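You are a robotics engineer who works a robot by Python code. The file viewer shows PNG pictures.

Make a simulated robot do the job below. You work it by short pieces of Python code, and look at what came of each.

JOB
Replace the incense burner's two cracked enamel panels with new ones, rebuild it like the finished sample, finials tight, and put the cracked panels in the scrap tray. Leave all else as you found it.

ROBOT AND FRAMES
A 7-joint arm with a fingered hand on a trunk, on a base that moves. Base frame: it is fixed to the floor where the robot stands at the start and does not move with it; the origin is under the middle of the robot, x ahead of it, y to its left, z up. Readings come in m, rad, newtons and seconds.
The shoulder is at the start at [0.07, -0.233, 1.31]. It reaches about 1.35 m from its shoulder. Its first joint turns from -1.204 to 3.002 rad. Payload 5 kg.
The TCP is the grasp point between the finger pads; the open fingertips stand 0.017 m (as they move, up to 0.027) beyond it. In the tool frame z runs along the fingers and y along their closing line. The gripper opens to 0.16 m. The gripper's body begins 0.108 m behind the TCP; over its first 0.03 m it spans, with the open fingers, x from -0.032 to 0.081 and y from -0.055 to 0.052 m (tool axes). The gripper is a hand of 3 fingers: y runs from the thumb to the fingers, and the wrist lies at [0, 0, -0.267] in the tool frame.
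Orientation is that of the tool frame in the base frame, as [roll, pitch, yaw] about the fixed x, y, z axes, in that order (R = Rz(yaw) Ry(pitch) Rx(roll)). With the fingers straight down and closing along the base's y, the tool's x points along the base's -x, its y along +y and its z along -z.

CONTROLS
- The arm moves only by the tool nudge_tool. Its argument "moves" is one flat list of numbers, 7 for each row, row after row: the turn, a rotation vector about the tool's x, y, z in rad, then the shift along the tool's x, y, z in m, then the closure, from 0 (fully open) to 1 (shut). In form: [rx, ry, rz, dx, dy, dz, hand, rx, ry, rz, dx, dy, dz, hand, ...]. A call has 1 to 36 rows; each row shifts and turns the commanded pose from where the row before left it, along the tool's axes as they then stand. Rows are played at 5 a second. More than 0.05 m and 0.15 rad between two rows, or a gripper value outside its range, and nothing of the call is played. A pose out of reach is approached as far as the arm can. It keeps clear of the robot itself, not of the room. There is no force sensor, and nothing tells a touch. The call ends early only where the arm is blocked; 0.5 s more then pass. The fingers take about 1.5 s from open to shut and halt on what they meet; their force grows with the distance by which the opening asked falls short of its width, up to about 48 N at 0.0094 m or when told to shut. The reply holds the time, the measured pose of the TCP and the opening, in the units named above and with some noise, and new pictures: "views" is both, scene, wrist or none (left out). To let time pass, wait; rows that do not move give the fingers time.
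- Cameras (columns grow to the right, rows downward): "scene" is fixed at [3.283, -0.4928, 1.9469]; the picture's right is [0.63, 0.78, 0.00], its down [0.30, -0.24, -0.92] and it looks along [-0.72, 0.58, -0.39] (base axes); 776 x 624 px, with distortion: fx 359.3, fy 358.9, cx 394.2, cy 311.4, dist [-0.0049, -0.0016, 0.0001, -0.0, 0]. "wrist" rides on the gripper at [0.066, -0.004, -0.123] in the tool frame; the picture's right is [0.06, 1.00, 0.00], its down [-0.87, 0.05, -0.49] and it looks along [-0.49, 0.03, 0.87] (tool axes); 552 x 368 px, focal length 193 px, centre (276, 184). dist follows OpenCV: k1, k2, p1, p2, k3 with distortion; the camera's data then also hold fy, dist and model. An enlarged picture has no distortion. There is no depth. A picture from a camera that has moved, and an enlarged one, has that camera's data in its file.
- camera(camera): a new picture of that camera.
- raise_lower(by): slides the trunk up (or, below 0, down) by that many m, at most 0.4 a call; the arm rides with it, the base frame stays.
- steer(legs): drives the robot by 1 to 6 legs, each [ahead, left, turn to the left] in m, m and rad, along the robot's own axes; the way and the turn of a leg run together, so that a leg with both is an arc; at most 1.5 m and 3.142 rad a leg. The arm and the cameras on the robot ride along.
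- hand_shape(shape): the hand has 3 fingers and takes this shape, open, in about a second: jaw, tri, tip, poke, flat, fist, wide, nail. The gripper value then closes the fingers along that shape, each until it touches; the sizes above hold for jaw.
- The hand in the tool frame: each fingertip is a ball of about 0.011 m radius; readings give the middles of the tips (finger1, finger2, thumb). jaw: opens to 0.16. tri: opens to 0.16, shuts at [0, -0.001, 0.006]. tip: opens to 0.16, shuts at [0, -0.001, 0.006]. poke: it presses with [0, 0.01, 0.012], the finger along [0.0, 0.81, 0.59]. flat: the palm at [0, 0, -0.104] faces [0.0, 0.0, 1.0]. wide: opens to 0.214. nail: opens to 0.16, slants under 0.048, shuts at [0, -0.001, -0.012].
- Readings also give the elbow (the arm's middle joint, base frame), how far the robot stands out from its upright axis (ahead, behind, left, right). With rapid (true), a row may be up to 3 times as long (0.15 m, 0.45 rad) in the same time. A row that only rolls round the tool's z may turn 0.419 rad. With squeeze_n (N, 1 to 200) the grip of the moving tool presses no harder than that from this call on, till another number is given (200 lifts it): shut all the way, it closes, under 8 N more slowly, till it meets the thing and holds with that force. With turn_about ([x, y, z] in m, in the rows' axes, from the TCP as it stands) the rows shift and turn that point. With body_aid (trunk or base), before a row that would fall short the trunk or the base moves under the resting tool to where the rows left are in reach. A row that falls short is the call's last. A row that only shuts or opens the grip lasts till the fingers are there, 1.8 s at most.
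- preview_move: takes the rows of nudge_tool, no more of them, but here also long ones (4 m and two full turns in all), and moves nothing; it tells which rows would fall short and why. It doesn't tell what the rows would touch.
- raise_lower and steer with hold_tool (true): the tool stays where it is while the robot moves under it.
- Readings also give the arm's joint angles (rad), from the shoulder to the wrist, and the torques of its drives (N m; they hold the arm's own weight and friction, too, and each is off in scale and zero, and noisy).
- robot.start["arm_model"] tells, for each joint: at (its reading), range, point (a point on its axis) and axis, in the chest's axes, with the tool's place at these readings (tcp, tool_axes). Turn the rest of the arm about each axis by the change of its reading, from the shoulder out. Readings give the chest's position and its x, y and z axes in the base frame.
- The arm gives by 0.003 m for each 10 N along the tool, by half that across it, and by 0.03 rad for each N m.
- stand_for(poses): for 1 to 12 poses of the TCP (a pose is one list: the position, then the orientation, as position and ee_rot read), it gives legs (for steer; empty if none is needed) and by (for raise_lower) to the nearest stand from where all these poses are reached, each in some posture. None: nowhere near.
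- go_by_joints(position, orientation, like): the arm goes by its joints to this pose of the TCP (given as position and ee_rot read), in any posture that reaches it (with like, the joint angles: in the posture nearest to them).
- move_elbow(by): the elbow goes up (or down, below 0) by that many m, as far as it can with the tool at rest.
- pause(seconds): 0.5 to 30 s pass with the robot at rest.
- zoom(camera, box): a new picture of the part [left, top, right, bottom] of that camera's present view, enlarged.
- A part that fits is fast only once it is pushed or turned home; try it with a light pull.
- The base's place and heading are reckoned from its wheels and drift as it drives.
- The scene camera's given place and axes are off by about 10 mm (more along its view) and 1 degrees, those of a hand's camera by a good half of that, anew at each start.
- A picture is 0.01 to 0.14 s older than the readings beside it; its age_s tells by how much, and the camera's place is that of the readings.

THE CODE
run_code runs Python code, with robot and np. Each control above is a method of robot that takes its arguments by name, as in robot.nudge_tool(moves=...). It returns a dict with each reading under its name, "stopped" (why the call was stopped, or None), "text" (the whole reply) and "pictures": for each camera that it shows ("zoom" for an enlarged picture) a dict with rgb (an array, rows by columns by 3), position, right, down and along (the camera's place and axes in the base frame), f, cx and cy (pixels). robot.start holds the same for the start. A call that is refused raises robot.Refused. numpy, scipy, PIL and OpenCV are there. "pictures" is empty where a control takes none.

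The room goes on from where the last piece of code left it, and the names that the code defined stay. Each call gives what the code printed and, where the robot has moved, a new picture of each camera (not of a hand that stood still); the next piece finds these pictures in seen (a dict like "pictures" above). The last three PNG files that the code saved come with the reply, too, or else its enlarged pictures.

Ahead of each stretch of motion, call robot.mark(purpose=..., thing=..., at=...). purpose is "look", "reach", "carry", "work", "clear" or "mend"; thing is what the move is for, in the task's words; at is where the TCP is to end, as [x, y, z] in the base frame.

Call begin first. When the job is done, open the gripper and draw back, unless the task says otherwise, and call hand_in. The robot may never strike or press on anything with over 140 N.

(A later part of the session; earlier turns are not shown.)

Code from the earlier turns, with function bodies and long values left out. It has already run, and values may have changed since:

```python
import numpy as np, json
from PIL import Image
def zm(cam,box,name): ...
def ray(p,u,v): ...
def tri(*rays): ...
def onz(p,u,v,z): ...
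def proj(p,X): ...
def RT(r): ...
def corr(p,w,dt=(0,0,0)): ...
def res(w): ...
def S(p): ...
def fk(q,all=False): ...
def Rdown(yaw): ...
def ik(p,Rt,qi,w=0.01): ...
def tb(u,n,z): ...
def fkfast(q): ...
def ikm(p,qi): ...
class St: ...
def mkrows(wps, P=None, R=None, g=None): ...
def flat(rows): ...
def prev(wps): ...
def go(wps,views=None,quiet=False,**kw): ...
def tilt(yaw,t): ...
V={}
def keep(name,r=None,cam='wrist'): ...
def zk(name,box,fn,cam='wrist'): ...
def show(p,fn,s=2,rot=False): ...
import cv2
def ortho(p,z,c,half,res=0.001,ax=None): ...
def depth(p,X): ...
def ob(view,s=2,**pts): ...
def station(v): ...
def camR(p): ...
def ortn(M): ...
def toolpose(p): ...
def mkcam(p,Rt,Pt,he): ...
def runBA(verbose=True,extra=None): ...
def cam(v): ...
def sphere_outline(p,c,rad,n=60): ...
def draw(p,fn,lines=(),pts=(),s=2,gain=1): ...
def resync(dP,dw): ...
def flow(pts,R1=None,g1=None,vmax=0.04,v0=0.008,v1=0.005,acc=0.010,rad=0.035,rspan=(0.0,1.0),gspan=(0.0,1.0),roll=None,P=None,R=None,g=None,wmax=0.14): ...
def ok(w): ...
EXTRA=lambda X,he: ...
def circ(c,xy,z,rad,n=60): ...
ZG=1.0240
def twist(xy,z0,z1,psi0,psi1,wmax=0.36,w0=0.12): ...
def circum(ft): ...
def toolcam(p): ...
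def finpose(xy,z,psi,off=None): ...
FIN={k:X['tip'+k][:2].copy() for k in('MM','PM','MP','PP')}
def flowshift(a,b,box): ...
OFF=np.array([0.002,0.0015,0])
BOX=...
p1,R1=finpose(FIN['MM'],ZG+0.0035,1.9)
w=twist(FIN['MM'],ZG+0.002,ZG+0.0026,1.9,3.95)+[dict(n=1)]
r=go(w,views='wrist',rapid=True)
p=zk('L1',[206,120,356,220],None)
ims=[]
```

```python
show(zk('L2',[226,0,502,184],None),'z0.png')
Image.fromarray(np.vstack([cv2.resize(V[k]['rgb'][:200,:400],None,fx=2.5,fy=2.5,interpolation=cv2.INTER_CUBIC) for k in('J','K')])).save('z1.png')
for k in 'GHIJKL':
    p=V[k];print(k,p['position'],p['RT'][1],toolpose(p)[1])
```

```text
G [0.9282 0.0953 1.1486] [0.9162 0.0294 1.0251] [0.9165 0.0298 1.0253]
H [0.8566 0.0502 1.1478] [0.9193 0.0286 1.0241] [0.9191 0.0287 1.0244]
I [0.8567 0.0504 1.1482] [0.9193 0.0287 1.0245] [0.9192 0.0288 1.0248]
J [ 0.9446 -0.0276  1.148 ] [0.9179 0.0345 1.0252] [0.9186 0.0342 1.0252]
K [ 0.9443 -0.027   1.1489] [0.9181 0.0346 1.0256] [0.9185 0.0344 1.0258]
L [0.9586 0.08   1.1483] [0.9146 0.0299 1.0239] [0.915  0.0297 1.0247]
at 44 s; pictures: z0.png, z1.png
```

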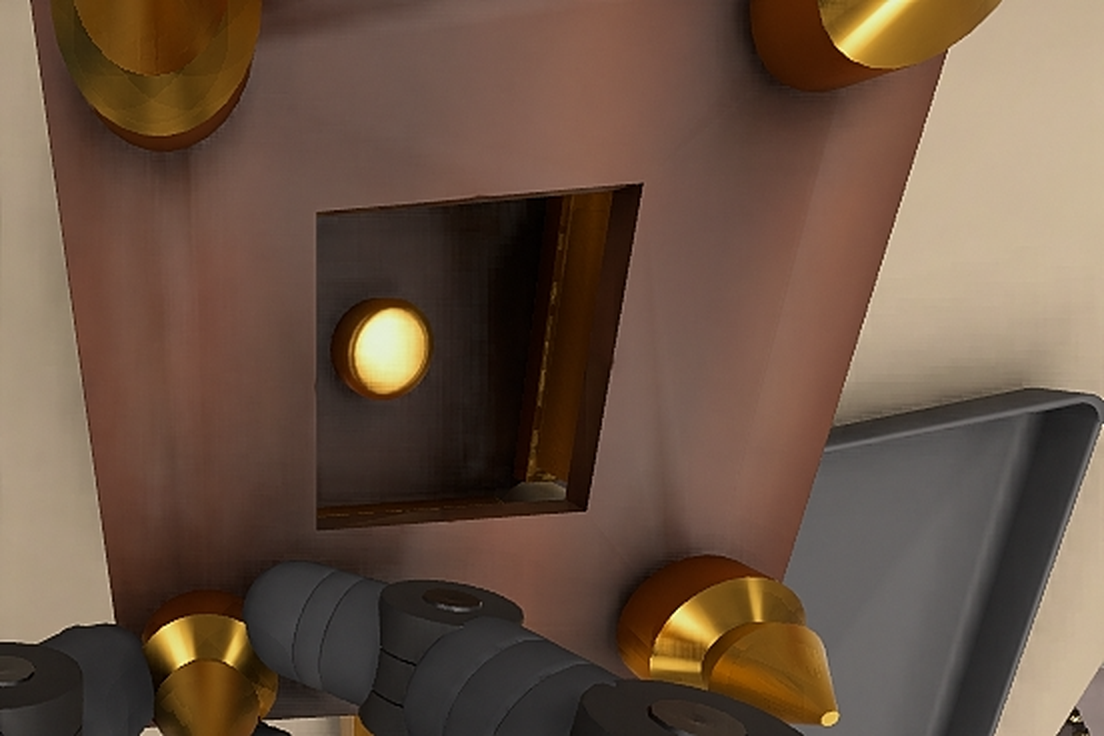

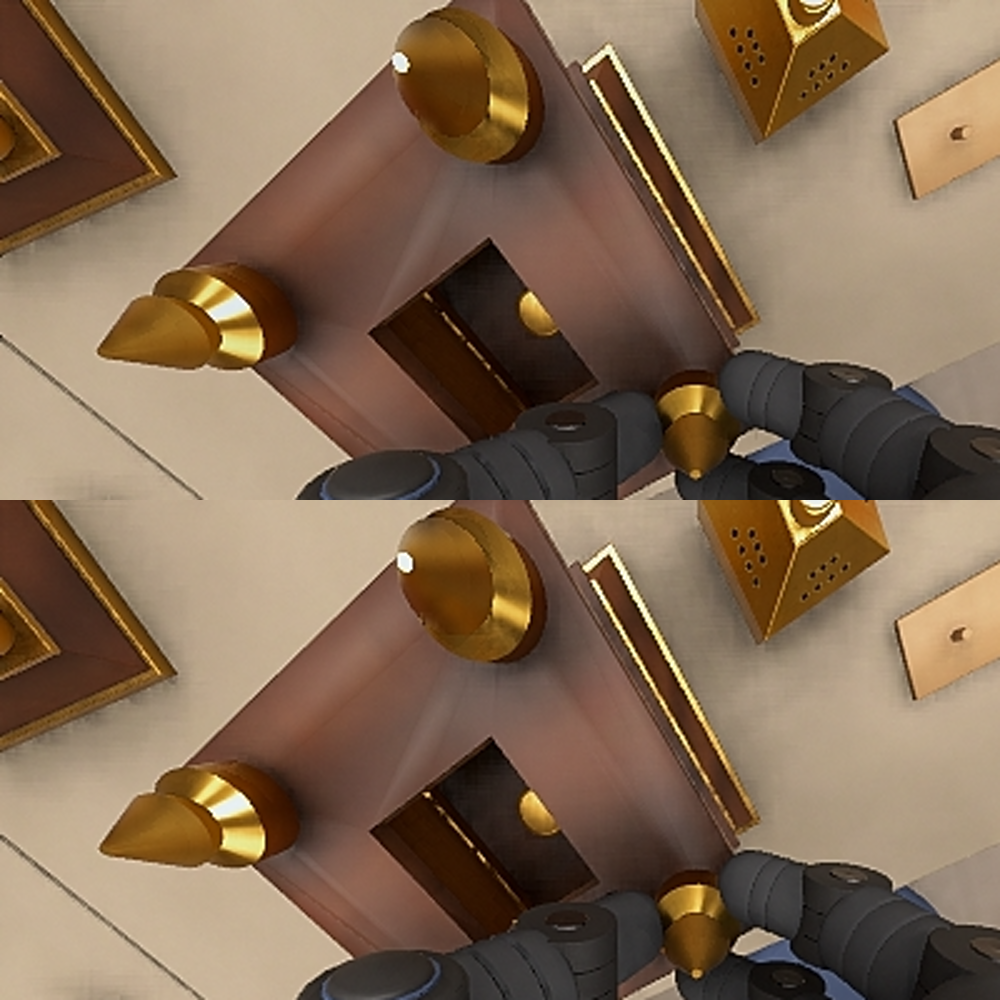

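```python
def rewind(xy,z,psi0,psi1,gopen=0.78):
    p,R=finpose(xy,z,psi0)
    go([dict(p=p,R=R,n=1)],quiet=True)
    go([dict(g=gopen,n=1)],quiet=True)
    return go(twist(xy,z,z,psi0,psi1,wmax=0.43,w0=0.2),rapid=True)
psi=3.95-1.5*np.pi
r=rewind(FIN['MM'],ZG+0.001,3.95,psi)
keep('M');show(zk('M1',[206,120,356,220],None),'z0.png');V['S_p']=zm('scene',[208,300,250,334],None or 'z2.png')
r=go([dict(g=1.0,n=1)],squeeze_n=15);print(r['fingertips'],r['joint torques'],circum(r['fingertips']))
w=twist(FIN['MM'],ZG+0.002,ZG+0.0035,psi,psi+1.2)+[dict(n=1)]
r=go(w,views='wrist',rapid=True);print(r['fingertips'],r['joint torques'],circum(r['fingertips']));keep('N',r);psi+=1.2
p=zk('N1',[206,120,356,220],None);show(p,'z1.png')
V['S_q']=robot.zoom(camera='scene',box=[208,300,250,334])['pictures']['zoom']
def strip(keys,box,fn,s=4):
    x0,y0,x1,y1=box
    Image.fromarray(np.hstack([cv2.resize(V[k]['rgb'][y0:y1,x0:x1],None,fx=s,fy=s,interpolation=cv2.INTER_CUBIC) for k in keys])).save(fn)
strip(['S_m','S_o','S_p','S_q'],(260,140,350,275),'z2.png')
```

```text
t 49.2 pos [0.9186 0.0285 1.024 ] err mm [-0.1 -0.3 -1. ] rot err [-0.001  0.001 -0.009] w 0.036 q [-0.529, 2.157, 0.387, 2.257, -1.087, 0.244, 1.838]
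t 50.5 pos [0.9197 0.0283 1.0242] err mm [ 1.  -0.5 -0.8] rot err [-0.002  0.    -0.007] w 0.0173 q [-0.529, 2.159, 0.387, 2.257, -1.087, 0.244, 1.834]
[[0.015, 0.021, 0.0051], [-0.015, 0.013, 0.0064], [-0.0004, -0.0225, 0.0047]] [26.98, 26.29, 12.52, -2.78, -0.09, 0.29, 0.27] (array([0.0045, 0.0003]), np.float64(0.023267835610385257))
t 51.9 pos [0.9206 0.0308 1.0263] err mm [-0.1  0.  -1.2] rot err [ 0.002  0.003 -0.001] w 0.0131 q [-0.503, 2.199, 0.339, 2.255, -1.033, 0.26, 0.637]
[[0.0144, 0.0176, 0.0064], [-0.0146, 0.0082, 0.0051], [0.0001, -0.0193, 0.0046]] [27.85, 27.31, 12.57, -3.13, -0.97, 0.27, 0.21] (array([0.0039, 0.0004]), np.float64(0.020102657190607186))
at 52 s; pictures: scene, wrist, z0.png, z1.png, z2.png
```

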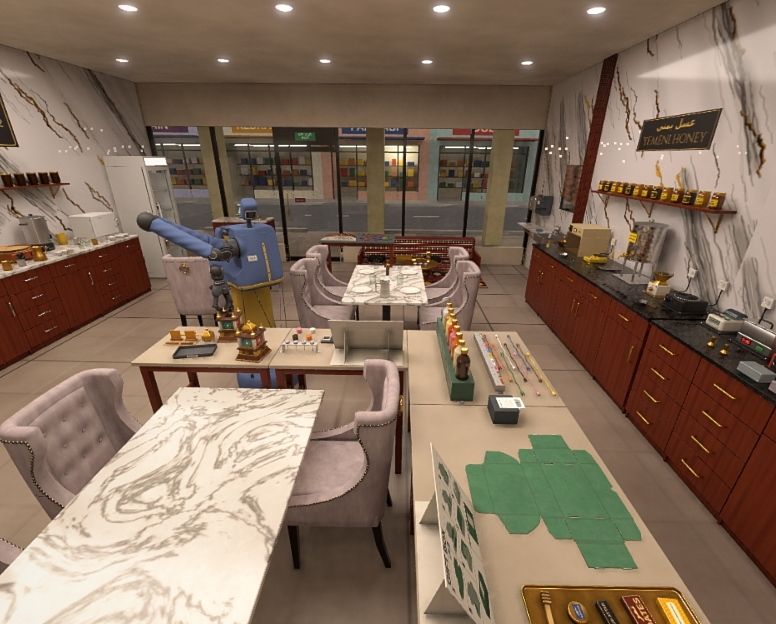

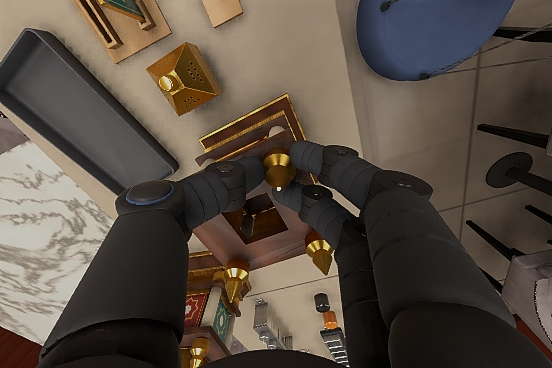

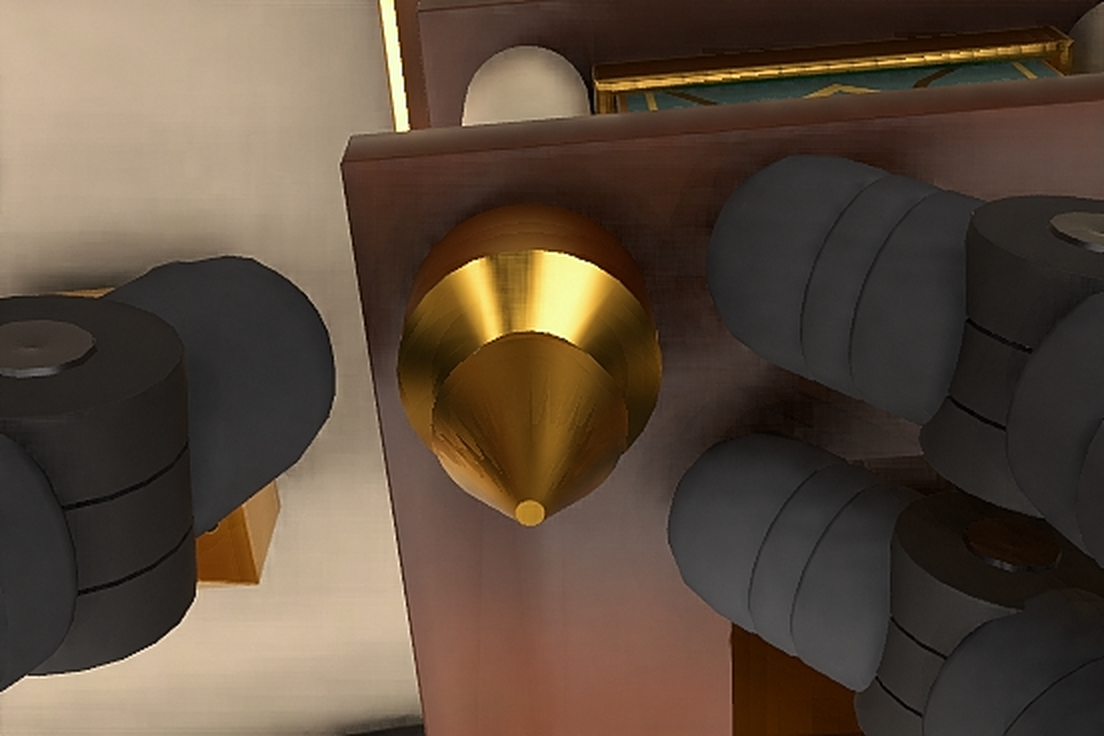

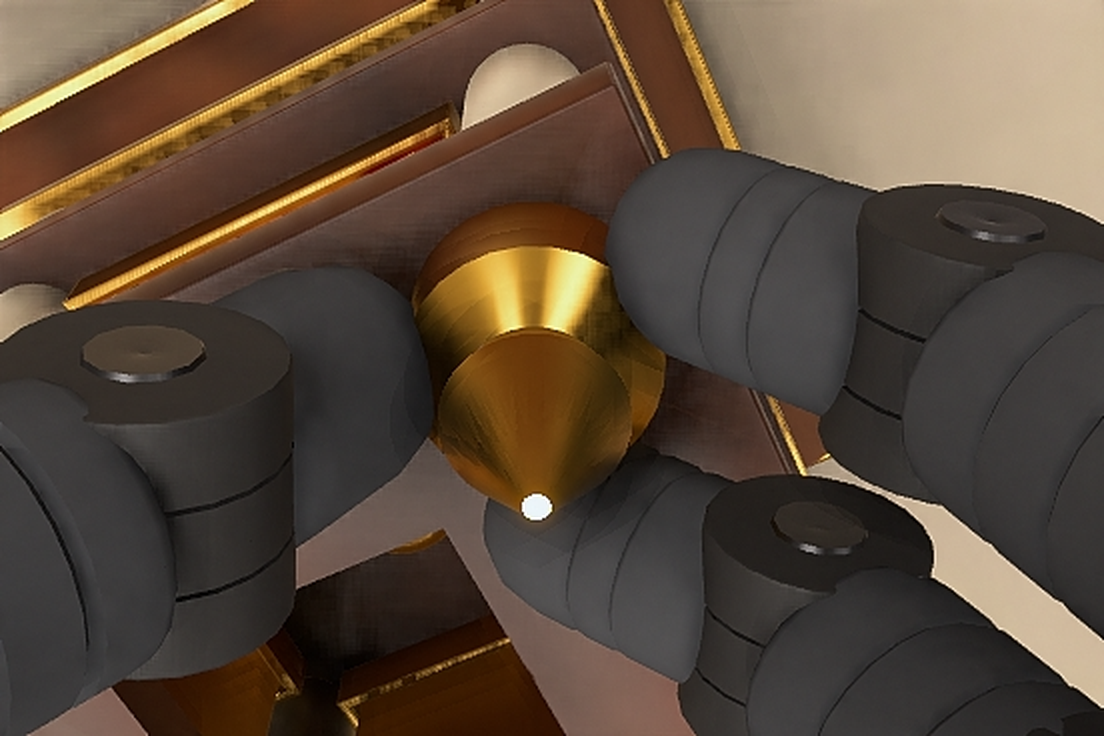

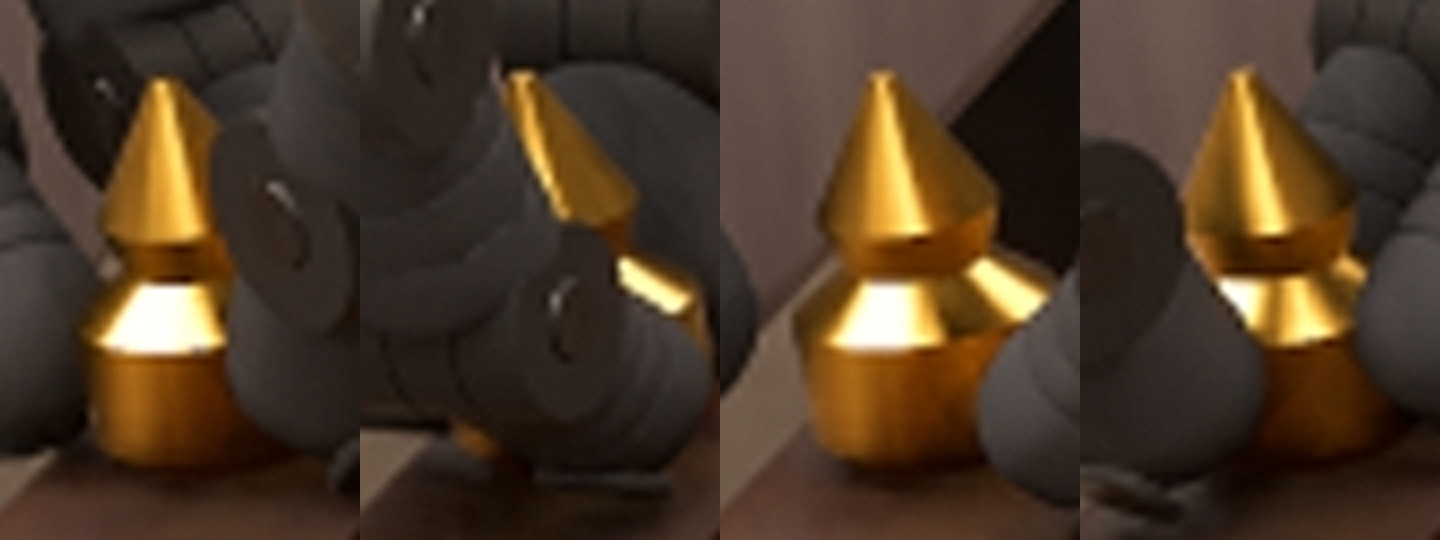

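```python
w=twist(FIN['MM'],ZG+0.0035,ZG+0.0042,psi,psi+1.5)+[dict(n=1)]
r=go(w,views='wrist',rapid=True);print(r['fingertips'],r['joint torques'],circum(r['fingertips']));keep('O',r);psi+=1.5
V['S_r']=robot.zoom(camera='scene',box=[208,300,250,334])['pictures']['zoom']
strip(['S_m','S_p','S_q','S_r'],(260,140,350,275),'z2.png')
```

```text
t 53.4 pos [0.918  0.0347 1.0266] err mm [-1.   1.  -1.6] rot err [ 0.004  0.002 -0.   ] w 0.0131 q [-0.48, 2.255, 0.271, 2.264, -0.955, 0.267, -0.845]
[[0.0144, 0.0176, 0.0064], [-0.0146, 0.0082, 0.0051], [0.0001, -0.0193, 0.0046]] [28.79, 26.92, 12.97, -5.89, -0.74, -0.98, 0.25] (array([0.0039, 0.0004]), np.float64(0.020102657190607186))
at 53 s; pictures: scene, wrist, z2.png
```

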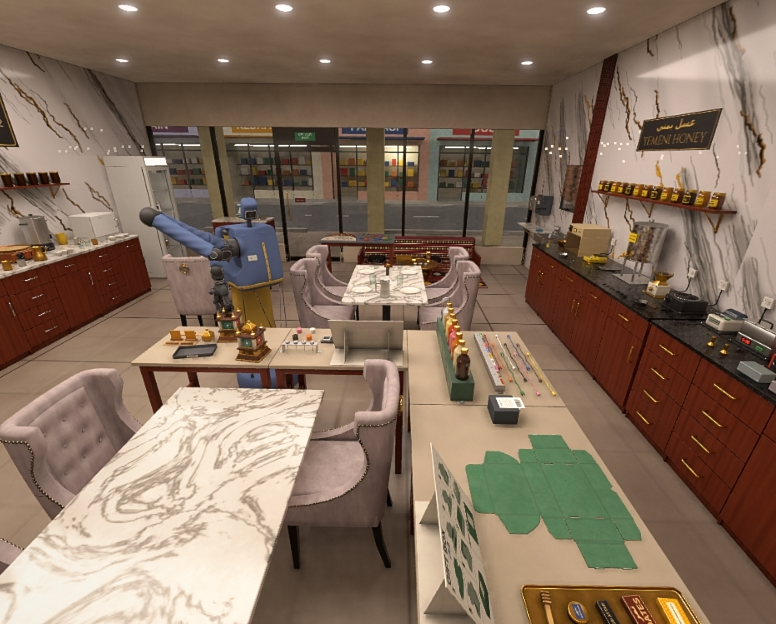

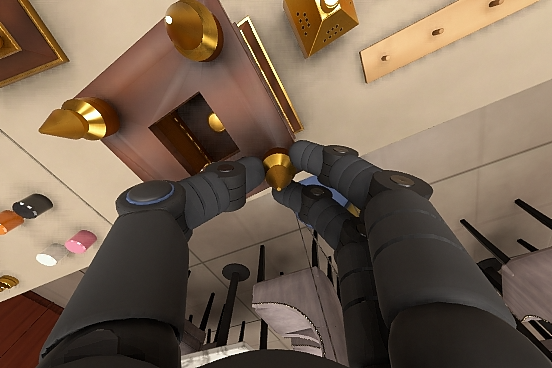

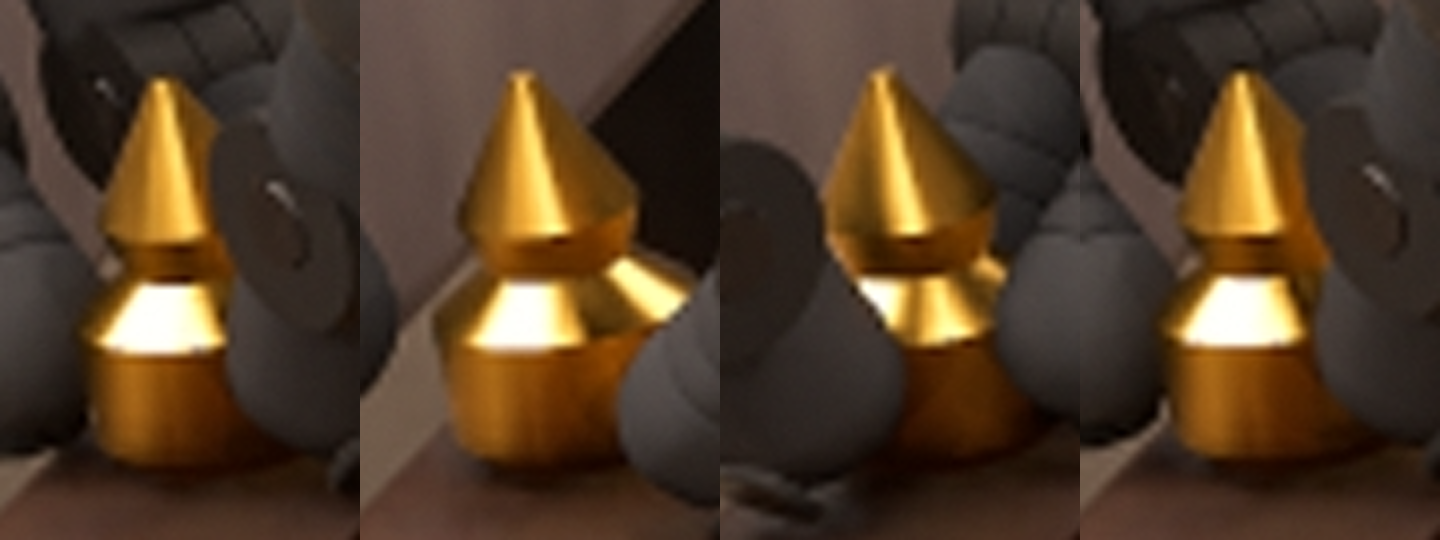

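```python
w=twist(FIN['MM'],ZG+0.0042,ZG+0.0045,psi,3.95)+[dict(n=1)]
r=go(w,views='wrist',rapid=True);print(r['fingertips'],r['joint torques'],circum(r['fingertips']));keep('P',r);psi=3.95
V['S_s']=robot.zoom(camera='scene',box=[208,300,250,334])['pictures']['zoom']
strip(['S_o','S_s'],(230,110,380,285),'z2.png')
p=zk('P1',[206,120,356,220],None);show(p,'z1.png')
```

```text
t 55.4 pos [0.9153 0.0298 1.0267] err mm [-0.5 -1.1 -1.8] rot err [0.002 0.005 0.001] w 0.0124 q [-0.438, 2.334, 0.168, 2.272, -0.846, 0.281, -2.848]
[[0.0144, 0.0176, 0.0064], [-0.0146, 0.0082, 0.0051], [0.0001, -0.0193, 0.0046]] [28.75, 27.43, 12.12, -6.97, 0.73, -0.78, -0.04] (array([0.0039, 0.0004]), np.float64(0.020102657190607186))
at 55 s; pictures: scene, wrist, z2.png, z1.png
```

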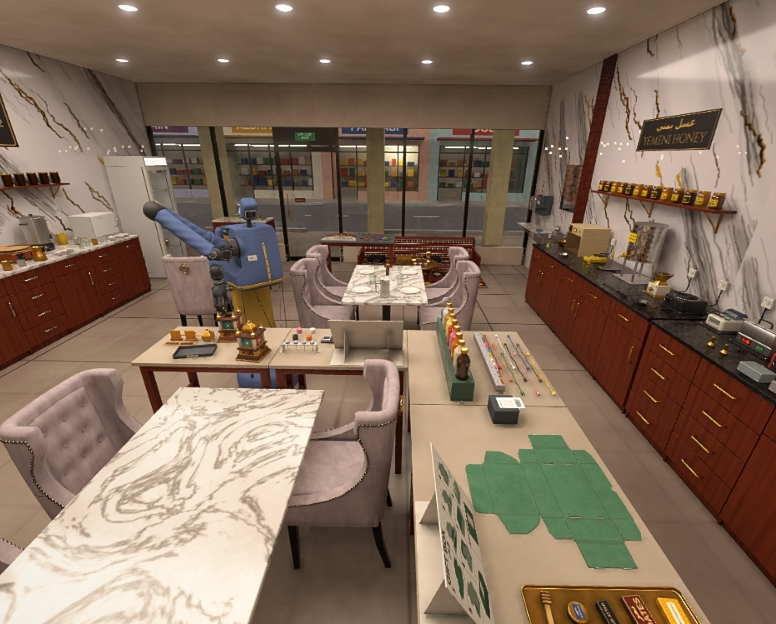

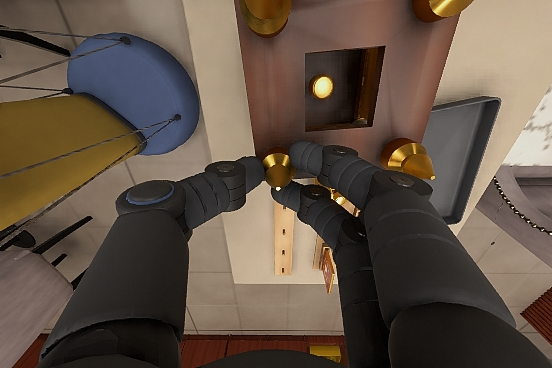

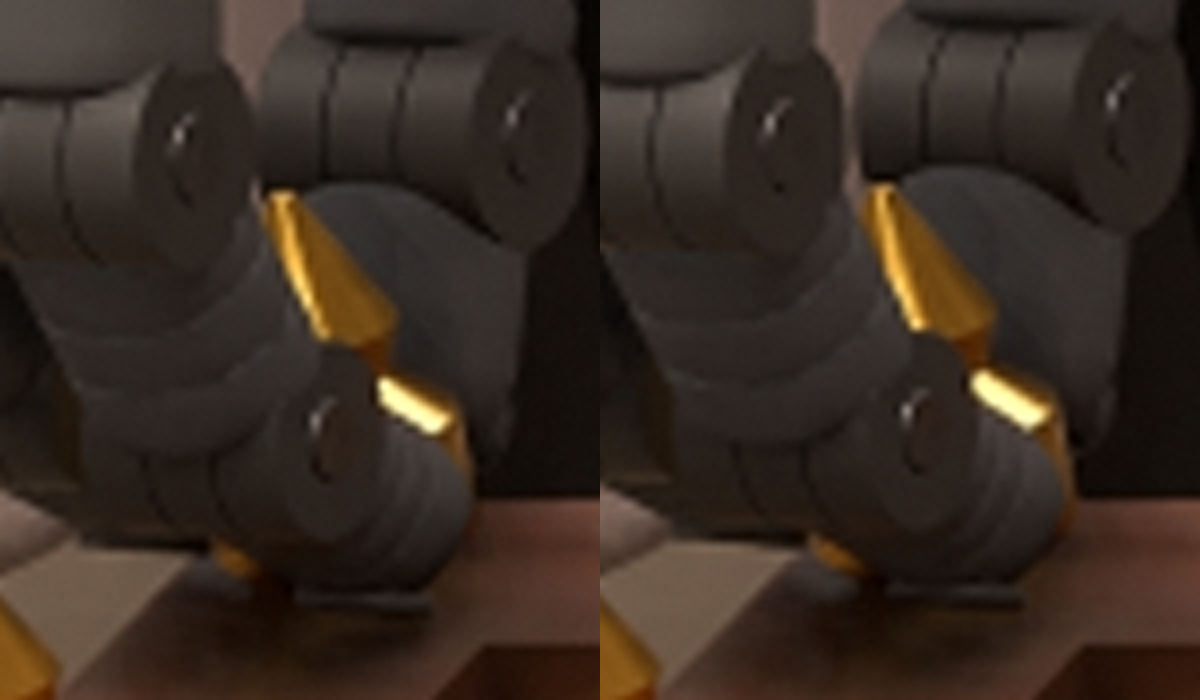

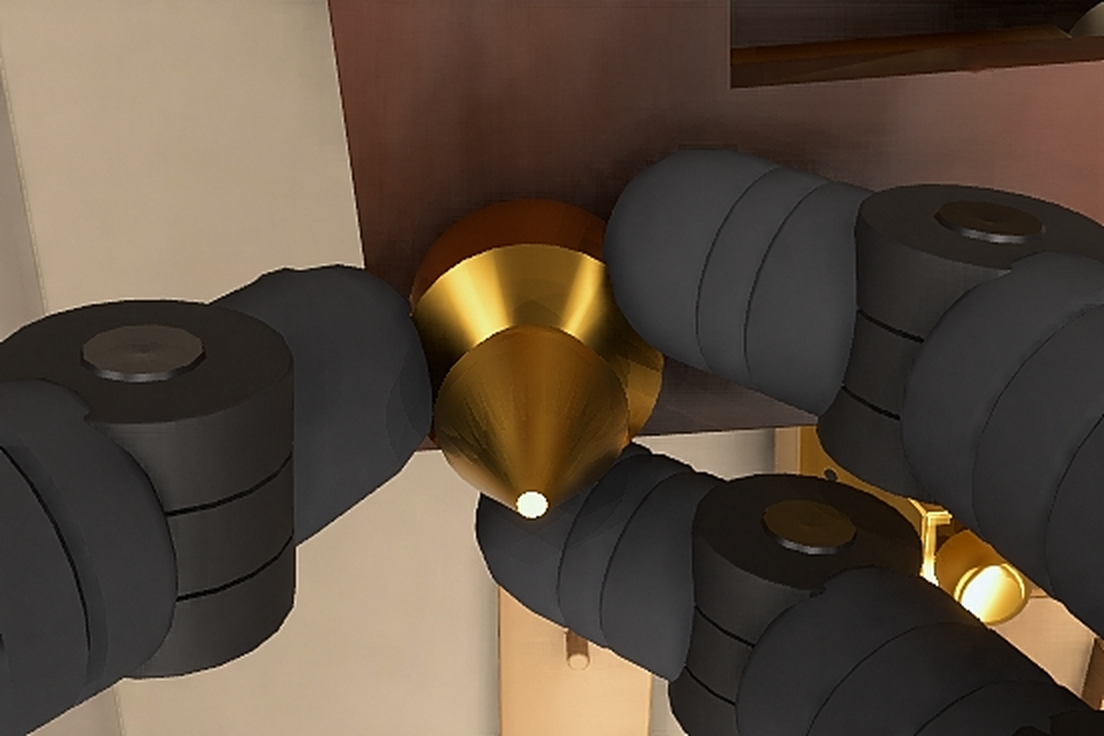

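```python
def rewind(xy,z,psi0,psi1,gopen=0.78,off1=None,z0=None):
    global OFF
    p,R=finpose(xy,z if z0 is None else z0,psi0)
    go([dict(p=p,R=R,g=gopen,n=1),dict(n=1)],quiet=True)
    if off1 is not None: OFF=np.array(off1)
    return go(twist(xy,z,z,psi0,psi1,wmax=0.43,w0=0.2),rapid=True)
psi=-1.8
r=rewind(FIN['MM'],ZG+0.0015,3.95,psi,off1=[-0.0018,0.0015,0],z0=ZG+0.003)
r=go([dict(g=1.0,n=1)],squeeze_n=15);print(r['fingertips'],r['joint torques'],circum(r['fingertips']))
w=twist(FIN['MM'],ZG+0.002,ZG+0.0045,psi,psi+2.4)+[dict(n=1)]
r=go(w,views='wrist',rapid=True);print(r['fingertips'],r['joint torques'],circum(r['fingertips']));keep('Q',r);psi+=2.4
p=zk('Q1',[206,120,356,220],None);show(p,'z1.png')
V['S_t']=robot.zoom(camera='scene',box=[208,300,250,334])['pictures']['zoom']
strip(['S_q','S_r','S_s','S_t'],(260,140,350,275),'z2.png')
```

```text
t 60.0 pos [0.9166 0.0339 1.0248] err mm [-0.6  0.5 -0.7] rot err [ 0.003  0.003 -0.005] w 0.0367 q [-0.553, 2.136, 0.431, 2.26, -1.117, 0.239, 2.876]
t 61.5 pos [0.9162 0.0339 1.0252] err mm [-1.   0.5 -0.3] rot err [0.002 0.002 0.   ] w 0.0156 q [-0.55, 2.136, 0.431, 2.262, -1.119, 0.239, 2.873]
[[0.0155, 0.0133, 0.006], [-0.015, 0.0165, 0.006], [-0.0005, -0.0216, 0.0039]] [26.27, 26.16, 13.51, -3.31, -0.19, -0.41, 0.04] (array([-0.0013, -0.0001]), np.float64(0.02151129509151212))
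t 63.7 pos [0.9164 0.0285 1.0259] err mm [-1.2 -0.6 -2.6] rot err [0.004 0.003 0.004] w 0.0139 q [-0.494, 2.196, 0.323, 2.26, -1.028, 0.257, 0.469]
[[0.0147, 0.012, 0.0056], [-0.015, 0.0165, 0.006], [-0.0003, -0.0198, 0.0052]] [30.54, 28.18, 15.47, -4.12, -0.3, -0.64, 0.13] (array([-0.0022,  0.0005]), np.float64(0.02043735523811453))
at 64 s; pictures: scene, wrist, z1.png, z2.png
```

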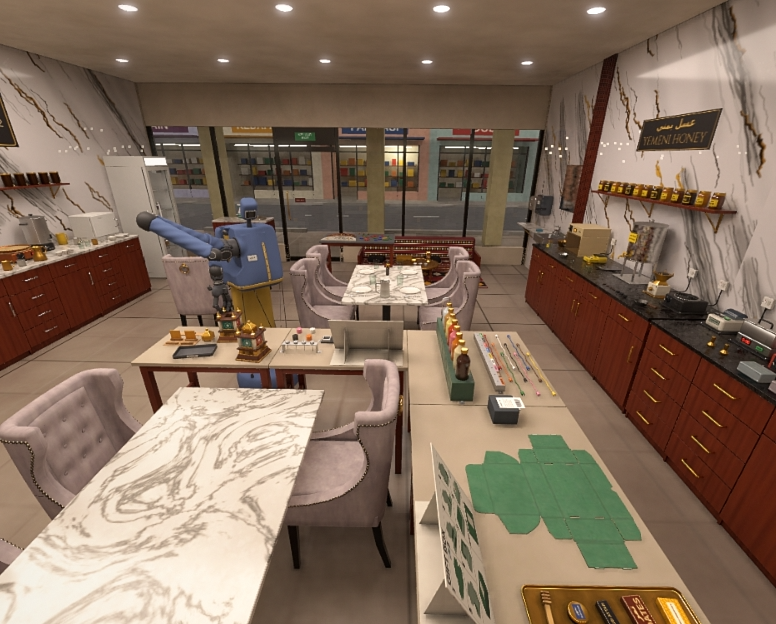

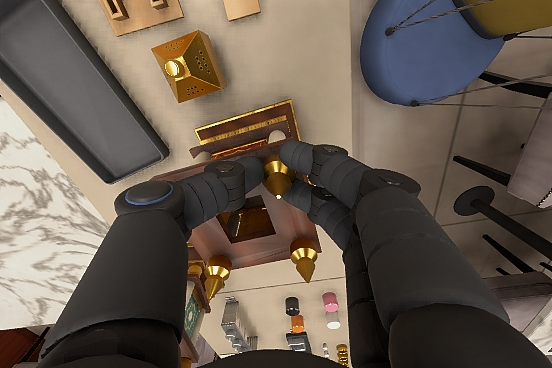

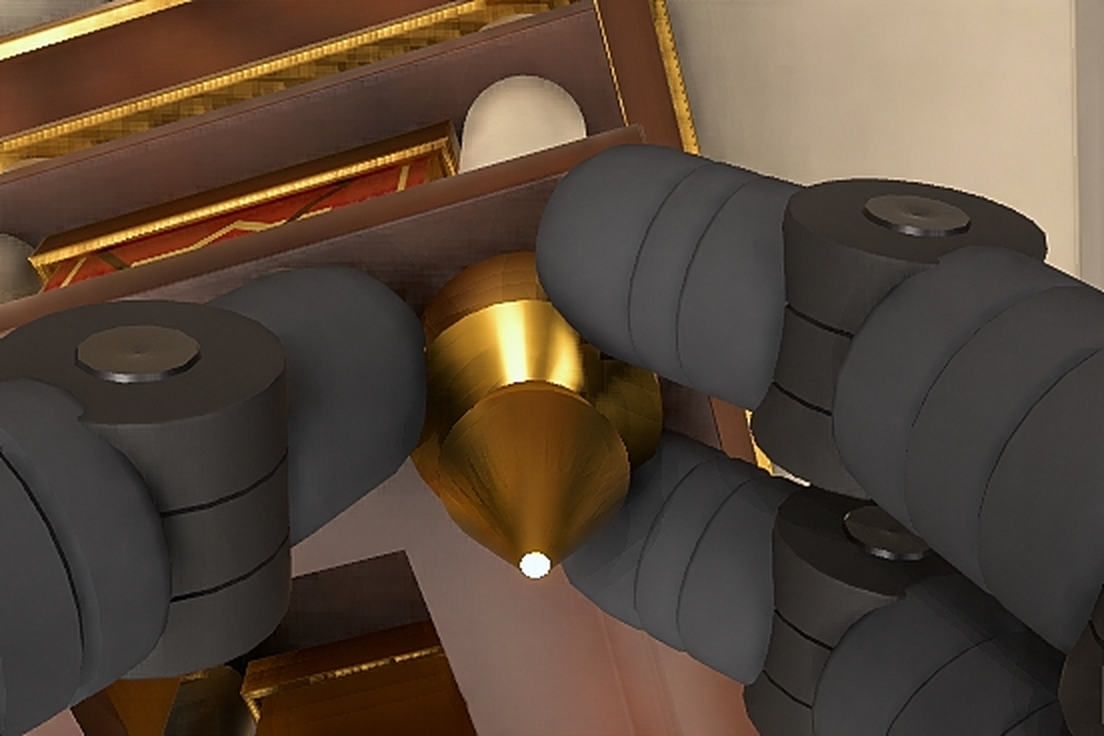

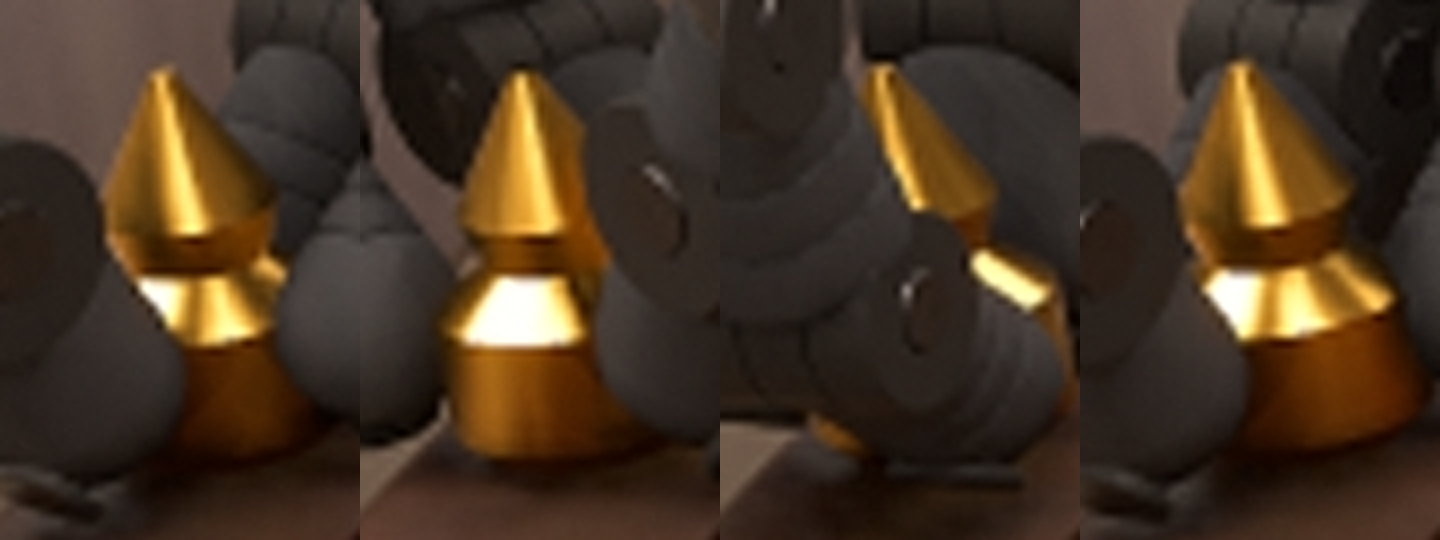

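```python
OFF=np.array([-0.0024,0.0015,0])
w=twist(FIN['MM'],ZG+0.0045,ZG+0.0050,psi,3.95)+[dict(n=1)]
r=go(w,views='wrist',rapid=True);print(r['fingertips'],r['joint torques'],circum(r['fingertips']));keep('R',r);psi=3.95
p=zk('R1',[206,120,356,220],None);show(p,'z1.png')
V['S_u']=robot.zoom(camera='scene',box=[208,300,250,334])['pictures']['zoom']
strip(['S_o','S_s','S_u'],(250,120,370,285),'z2.png')
```

```text
t 66.2 pos [0.9178 0.0337 1.0267] err mm [-1.1 -0.4 -2.3] rot err [-0.002 -0.002  0.003] w 0.0134 q [-0.443, 2.342, 0.173, 2.271, -0.84, 0.279, -2.841]
[[0.0149, 0.0112, 0.0057], [-0.0153, 0.0152, 0.0054], [0.0003, -0.02, 0.0043]] [29.27, 26.1, 12.37, -7.46, -0.42, -1.28, 0.23] (array([-0.0019,  0.0001]), np.float64(0.020188793580504613))
at 66 s; pictures: scene, wrist, z1.png, z2.png
```

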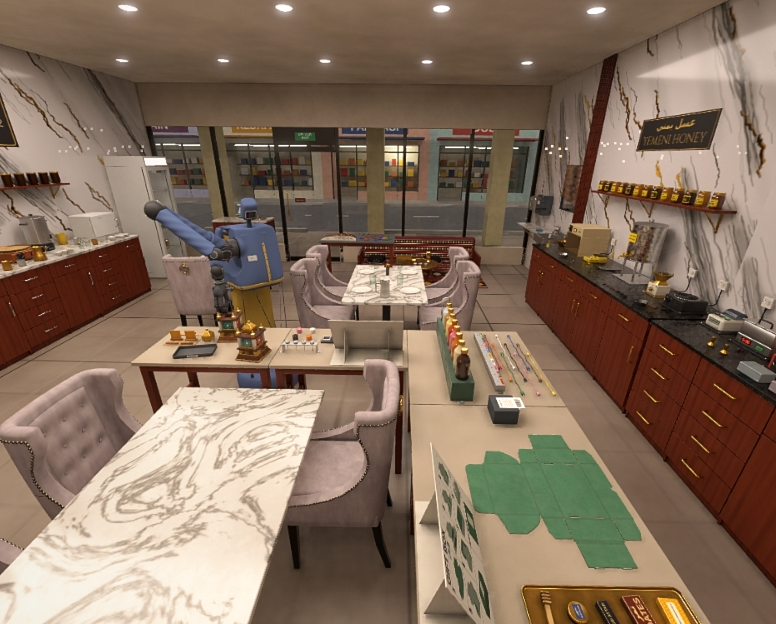

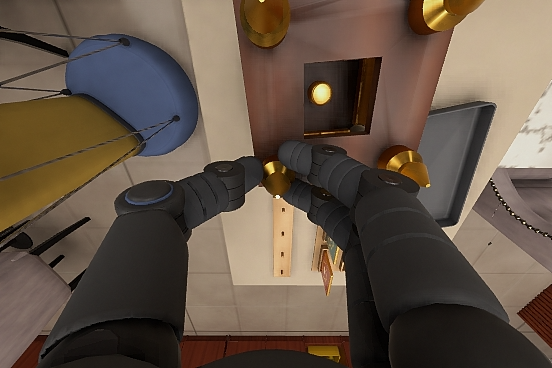

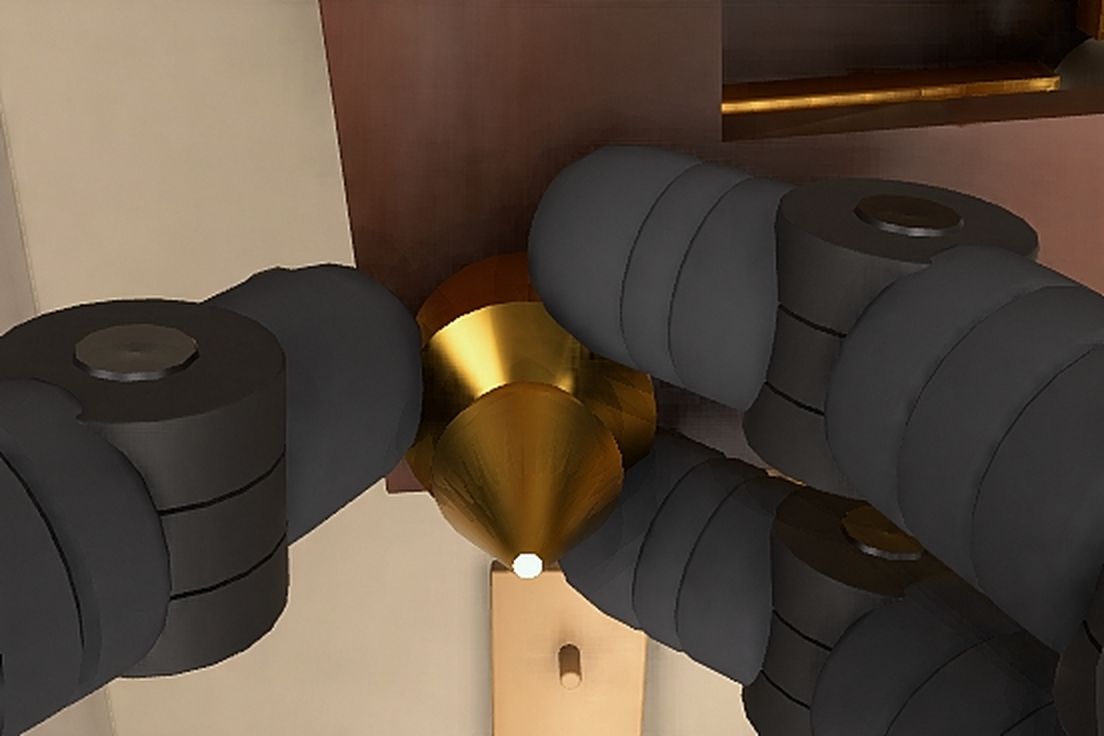

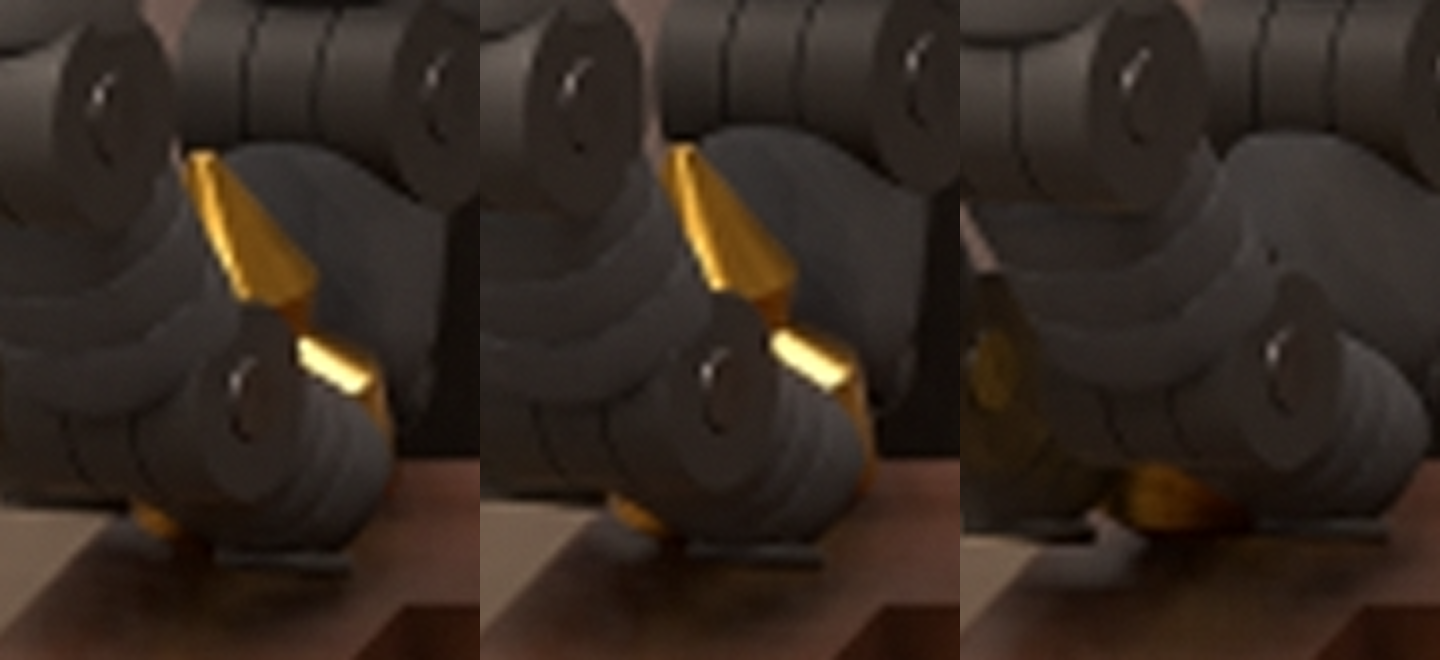

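```python
psi=-1.8
r=rewind(FIN['MM'],ZG+0.0023,3.95,psi,off1=[-0.0003,0.0013,0],z0=ZG+0.0035)
V['S_v']=robot.zoom(camera='scene',box=[208,300,250,334])['pictures']['zoom']
r=go([dict(g=1.0,n=1)],squeeze_n=15);print(r['fingertips'],r['joint torques'],circum(r['fingertips']))
w=twist(FIN['MM'],ZG+0.003,ZG+0.0055,psi,psi+3.0)+[dict(n=1)]
r=go(w,views='wrist',rapid=True);print(r['fingertips'],r['joint torques'],circum(r['fingertips']));keep('T',r);psi+=3.0
p=zk('T1',[206,120,356,220],None);show(p,'z1.png')
V['S_w']=robot.zoom(camera='scene',box=[208,300,250,334])['pictures']['zoom']
strip(['S_r','S_t','S_v','S_w'],(260,140,350,275),'z2.png')
```

```text
t 70.9 pos [0.916  0.0322 1.0262] err mm [-1.1  0.3 -0.1] rot err [-0.001  0.004 -0.001] w 0.0348 q [-0.546, 2.136, 0.429, 2.262, -1.122, 0.241, 2.875]
t 72.2 pos [0.917  0.0314 1.0254] err mm [-0.1 -0.5 -0.9] rot err [0.002 0.002 0.003] w 0.0161 q [-0.548, 2.135, 0.428, 2.262, -1.122, 0.241, 2.868]
[[0.0147, 0.0172, 0.0073], [-0.0149, 0.0163, 0.0061], [-0.0003, -0.0212, 0.005]] [26.71, 26.5, 12.9, -5.39, -0.37, -0.71, 0.08] (array([0.0004, 0.0007]), np.float64(0.021871327167148874))
t 74.8 pos [0.9189 0.0321 1.0279] err mm [-0.5  1.5 -1.6] rot err [ 0.003  0.002 -0.   ] w 0.0156 q [-0.485, 2.222, 0.3, 2.26, -0.997, 0.262, -0.12]
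[[0.0148, 0.016, 0.0056], [-0.0149, 0.0163, 0.0061], [-0.0001, -0.0203, 0.0042]] [29.68, 28.53, 14.91, -5.84, -0.9, -0.69, 0.23] (array([-0.0002,  0.001 ]), np.float64(0.021250737146658174))
at 75 s; pictures: scene, wrist, z1.png, z2.png
```

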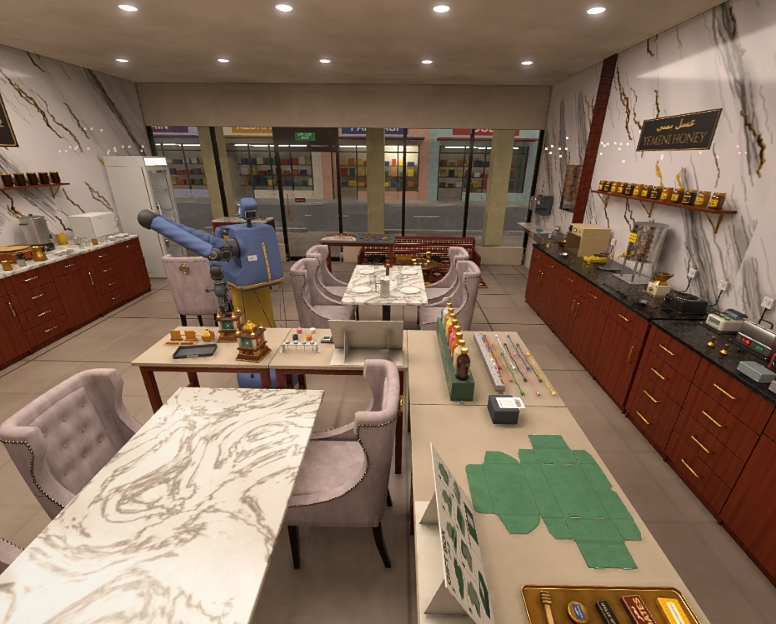

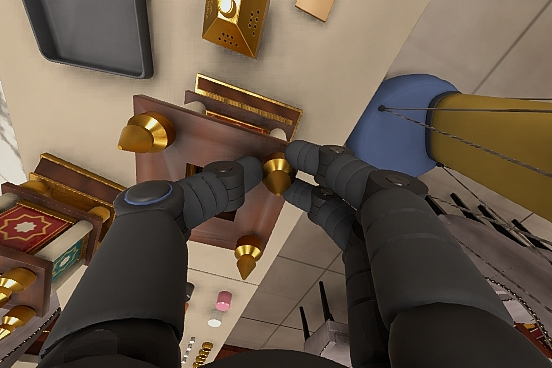

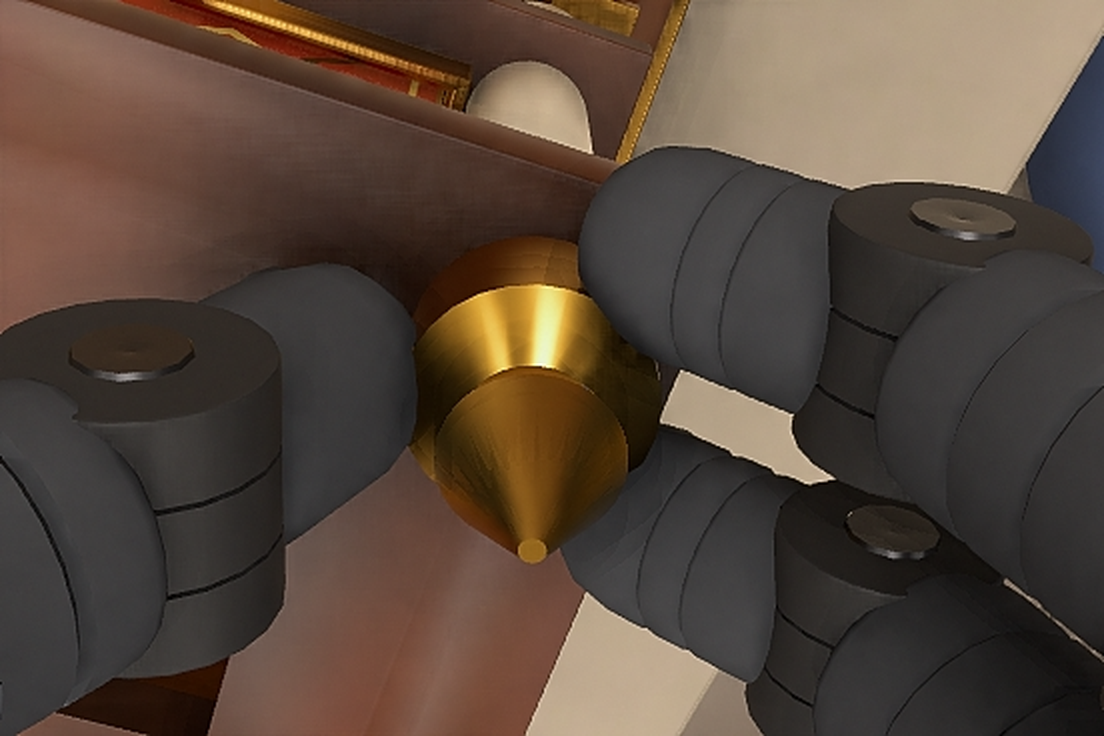

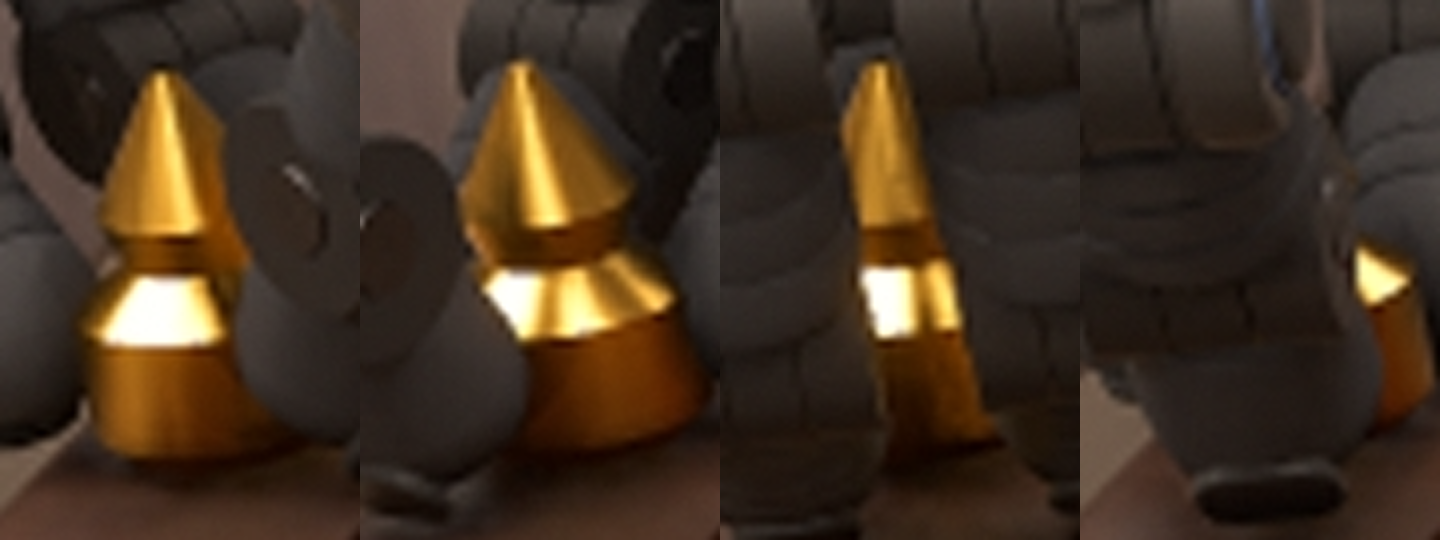

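```python
w=twist(FIN['MM'],ZG+0.0055,ZG+0.0058,psi,1.94)+[dict(n=1)]
r=go(w,views='wrist',rapid=True);print(r['fingertips'],r['joint torques'],circum(r['fingertips']));keep('U',r);psi=1.94
V['S_x']=robot.zoom(camera='scene',box=[208,300,250,334])['pictures']['zoom']
strip(['S_m','S_r','S_v','S_x'],(260,140,350,275),'z2.png')
```

```text
t 76.0 pos [0.9193 0.0311 1.0263] err mm [-0.3 -0.4 -3.5] rot err [ 0.    -0.001  0.004] w 0.0156 q [-0.476, 2.248, 0.274, 2.262, -0.965, 0.265, -0.857]
[[0.0148, 0.016, 0.0056], [-0.0149, 0.0163, 0.0061], [-0.0001, -0.0203, 0.0042]] [31.13, 27.69, 14.03, -5.41, -0.82, -0.68, 0.12] (array([-0.0002,  0.001 ]), np.float64(0.021250737146658174))
at 76 s; pictures: scene, wrist, z2.png
```

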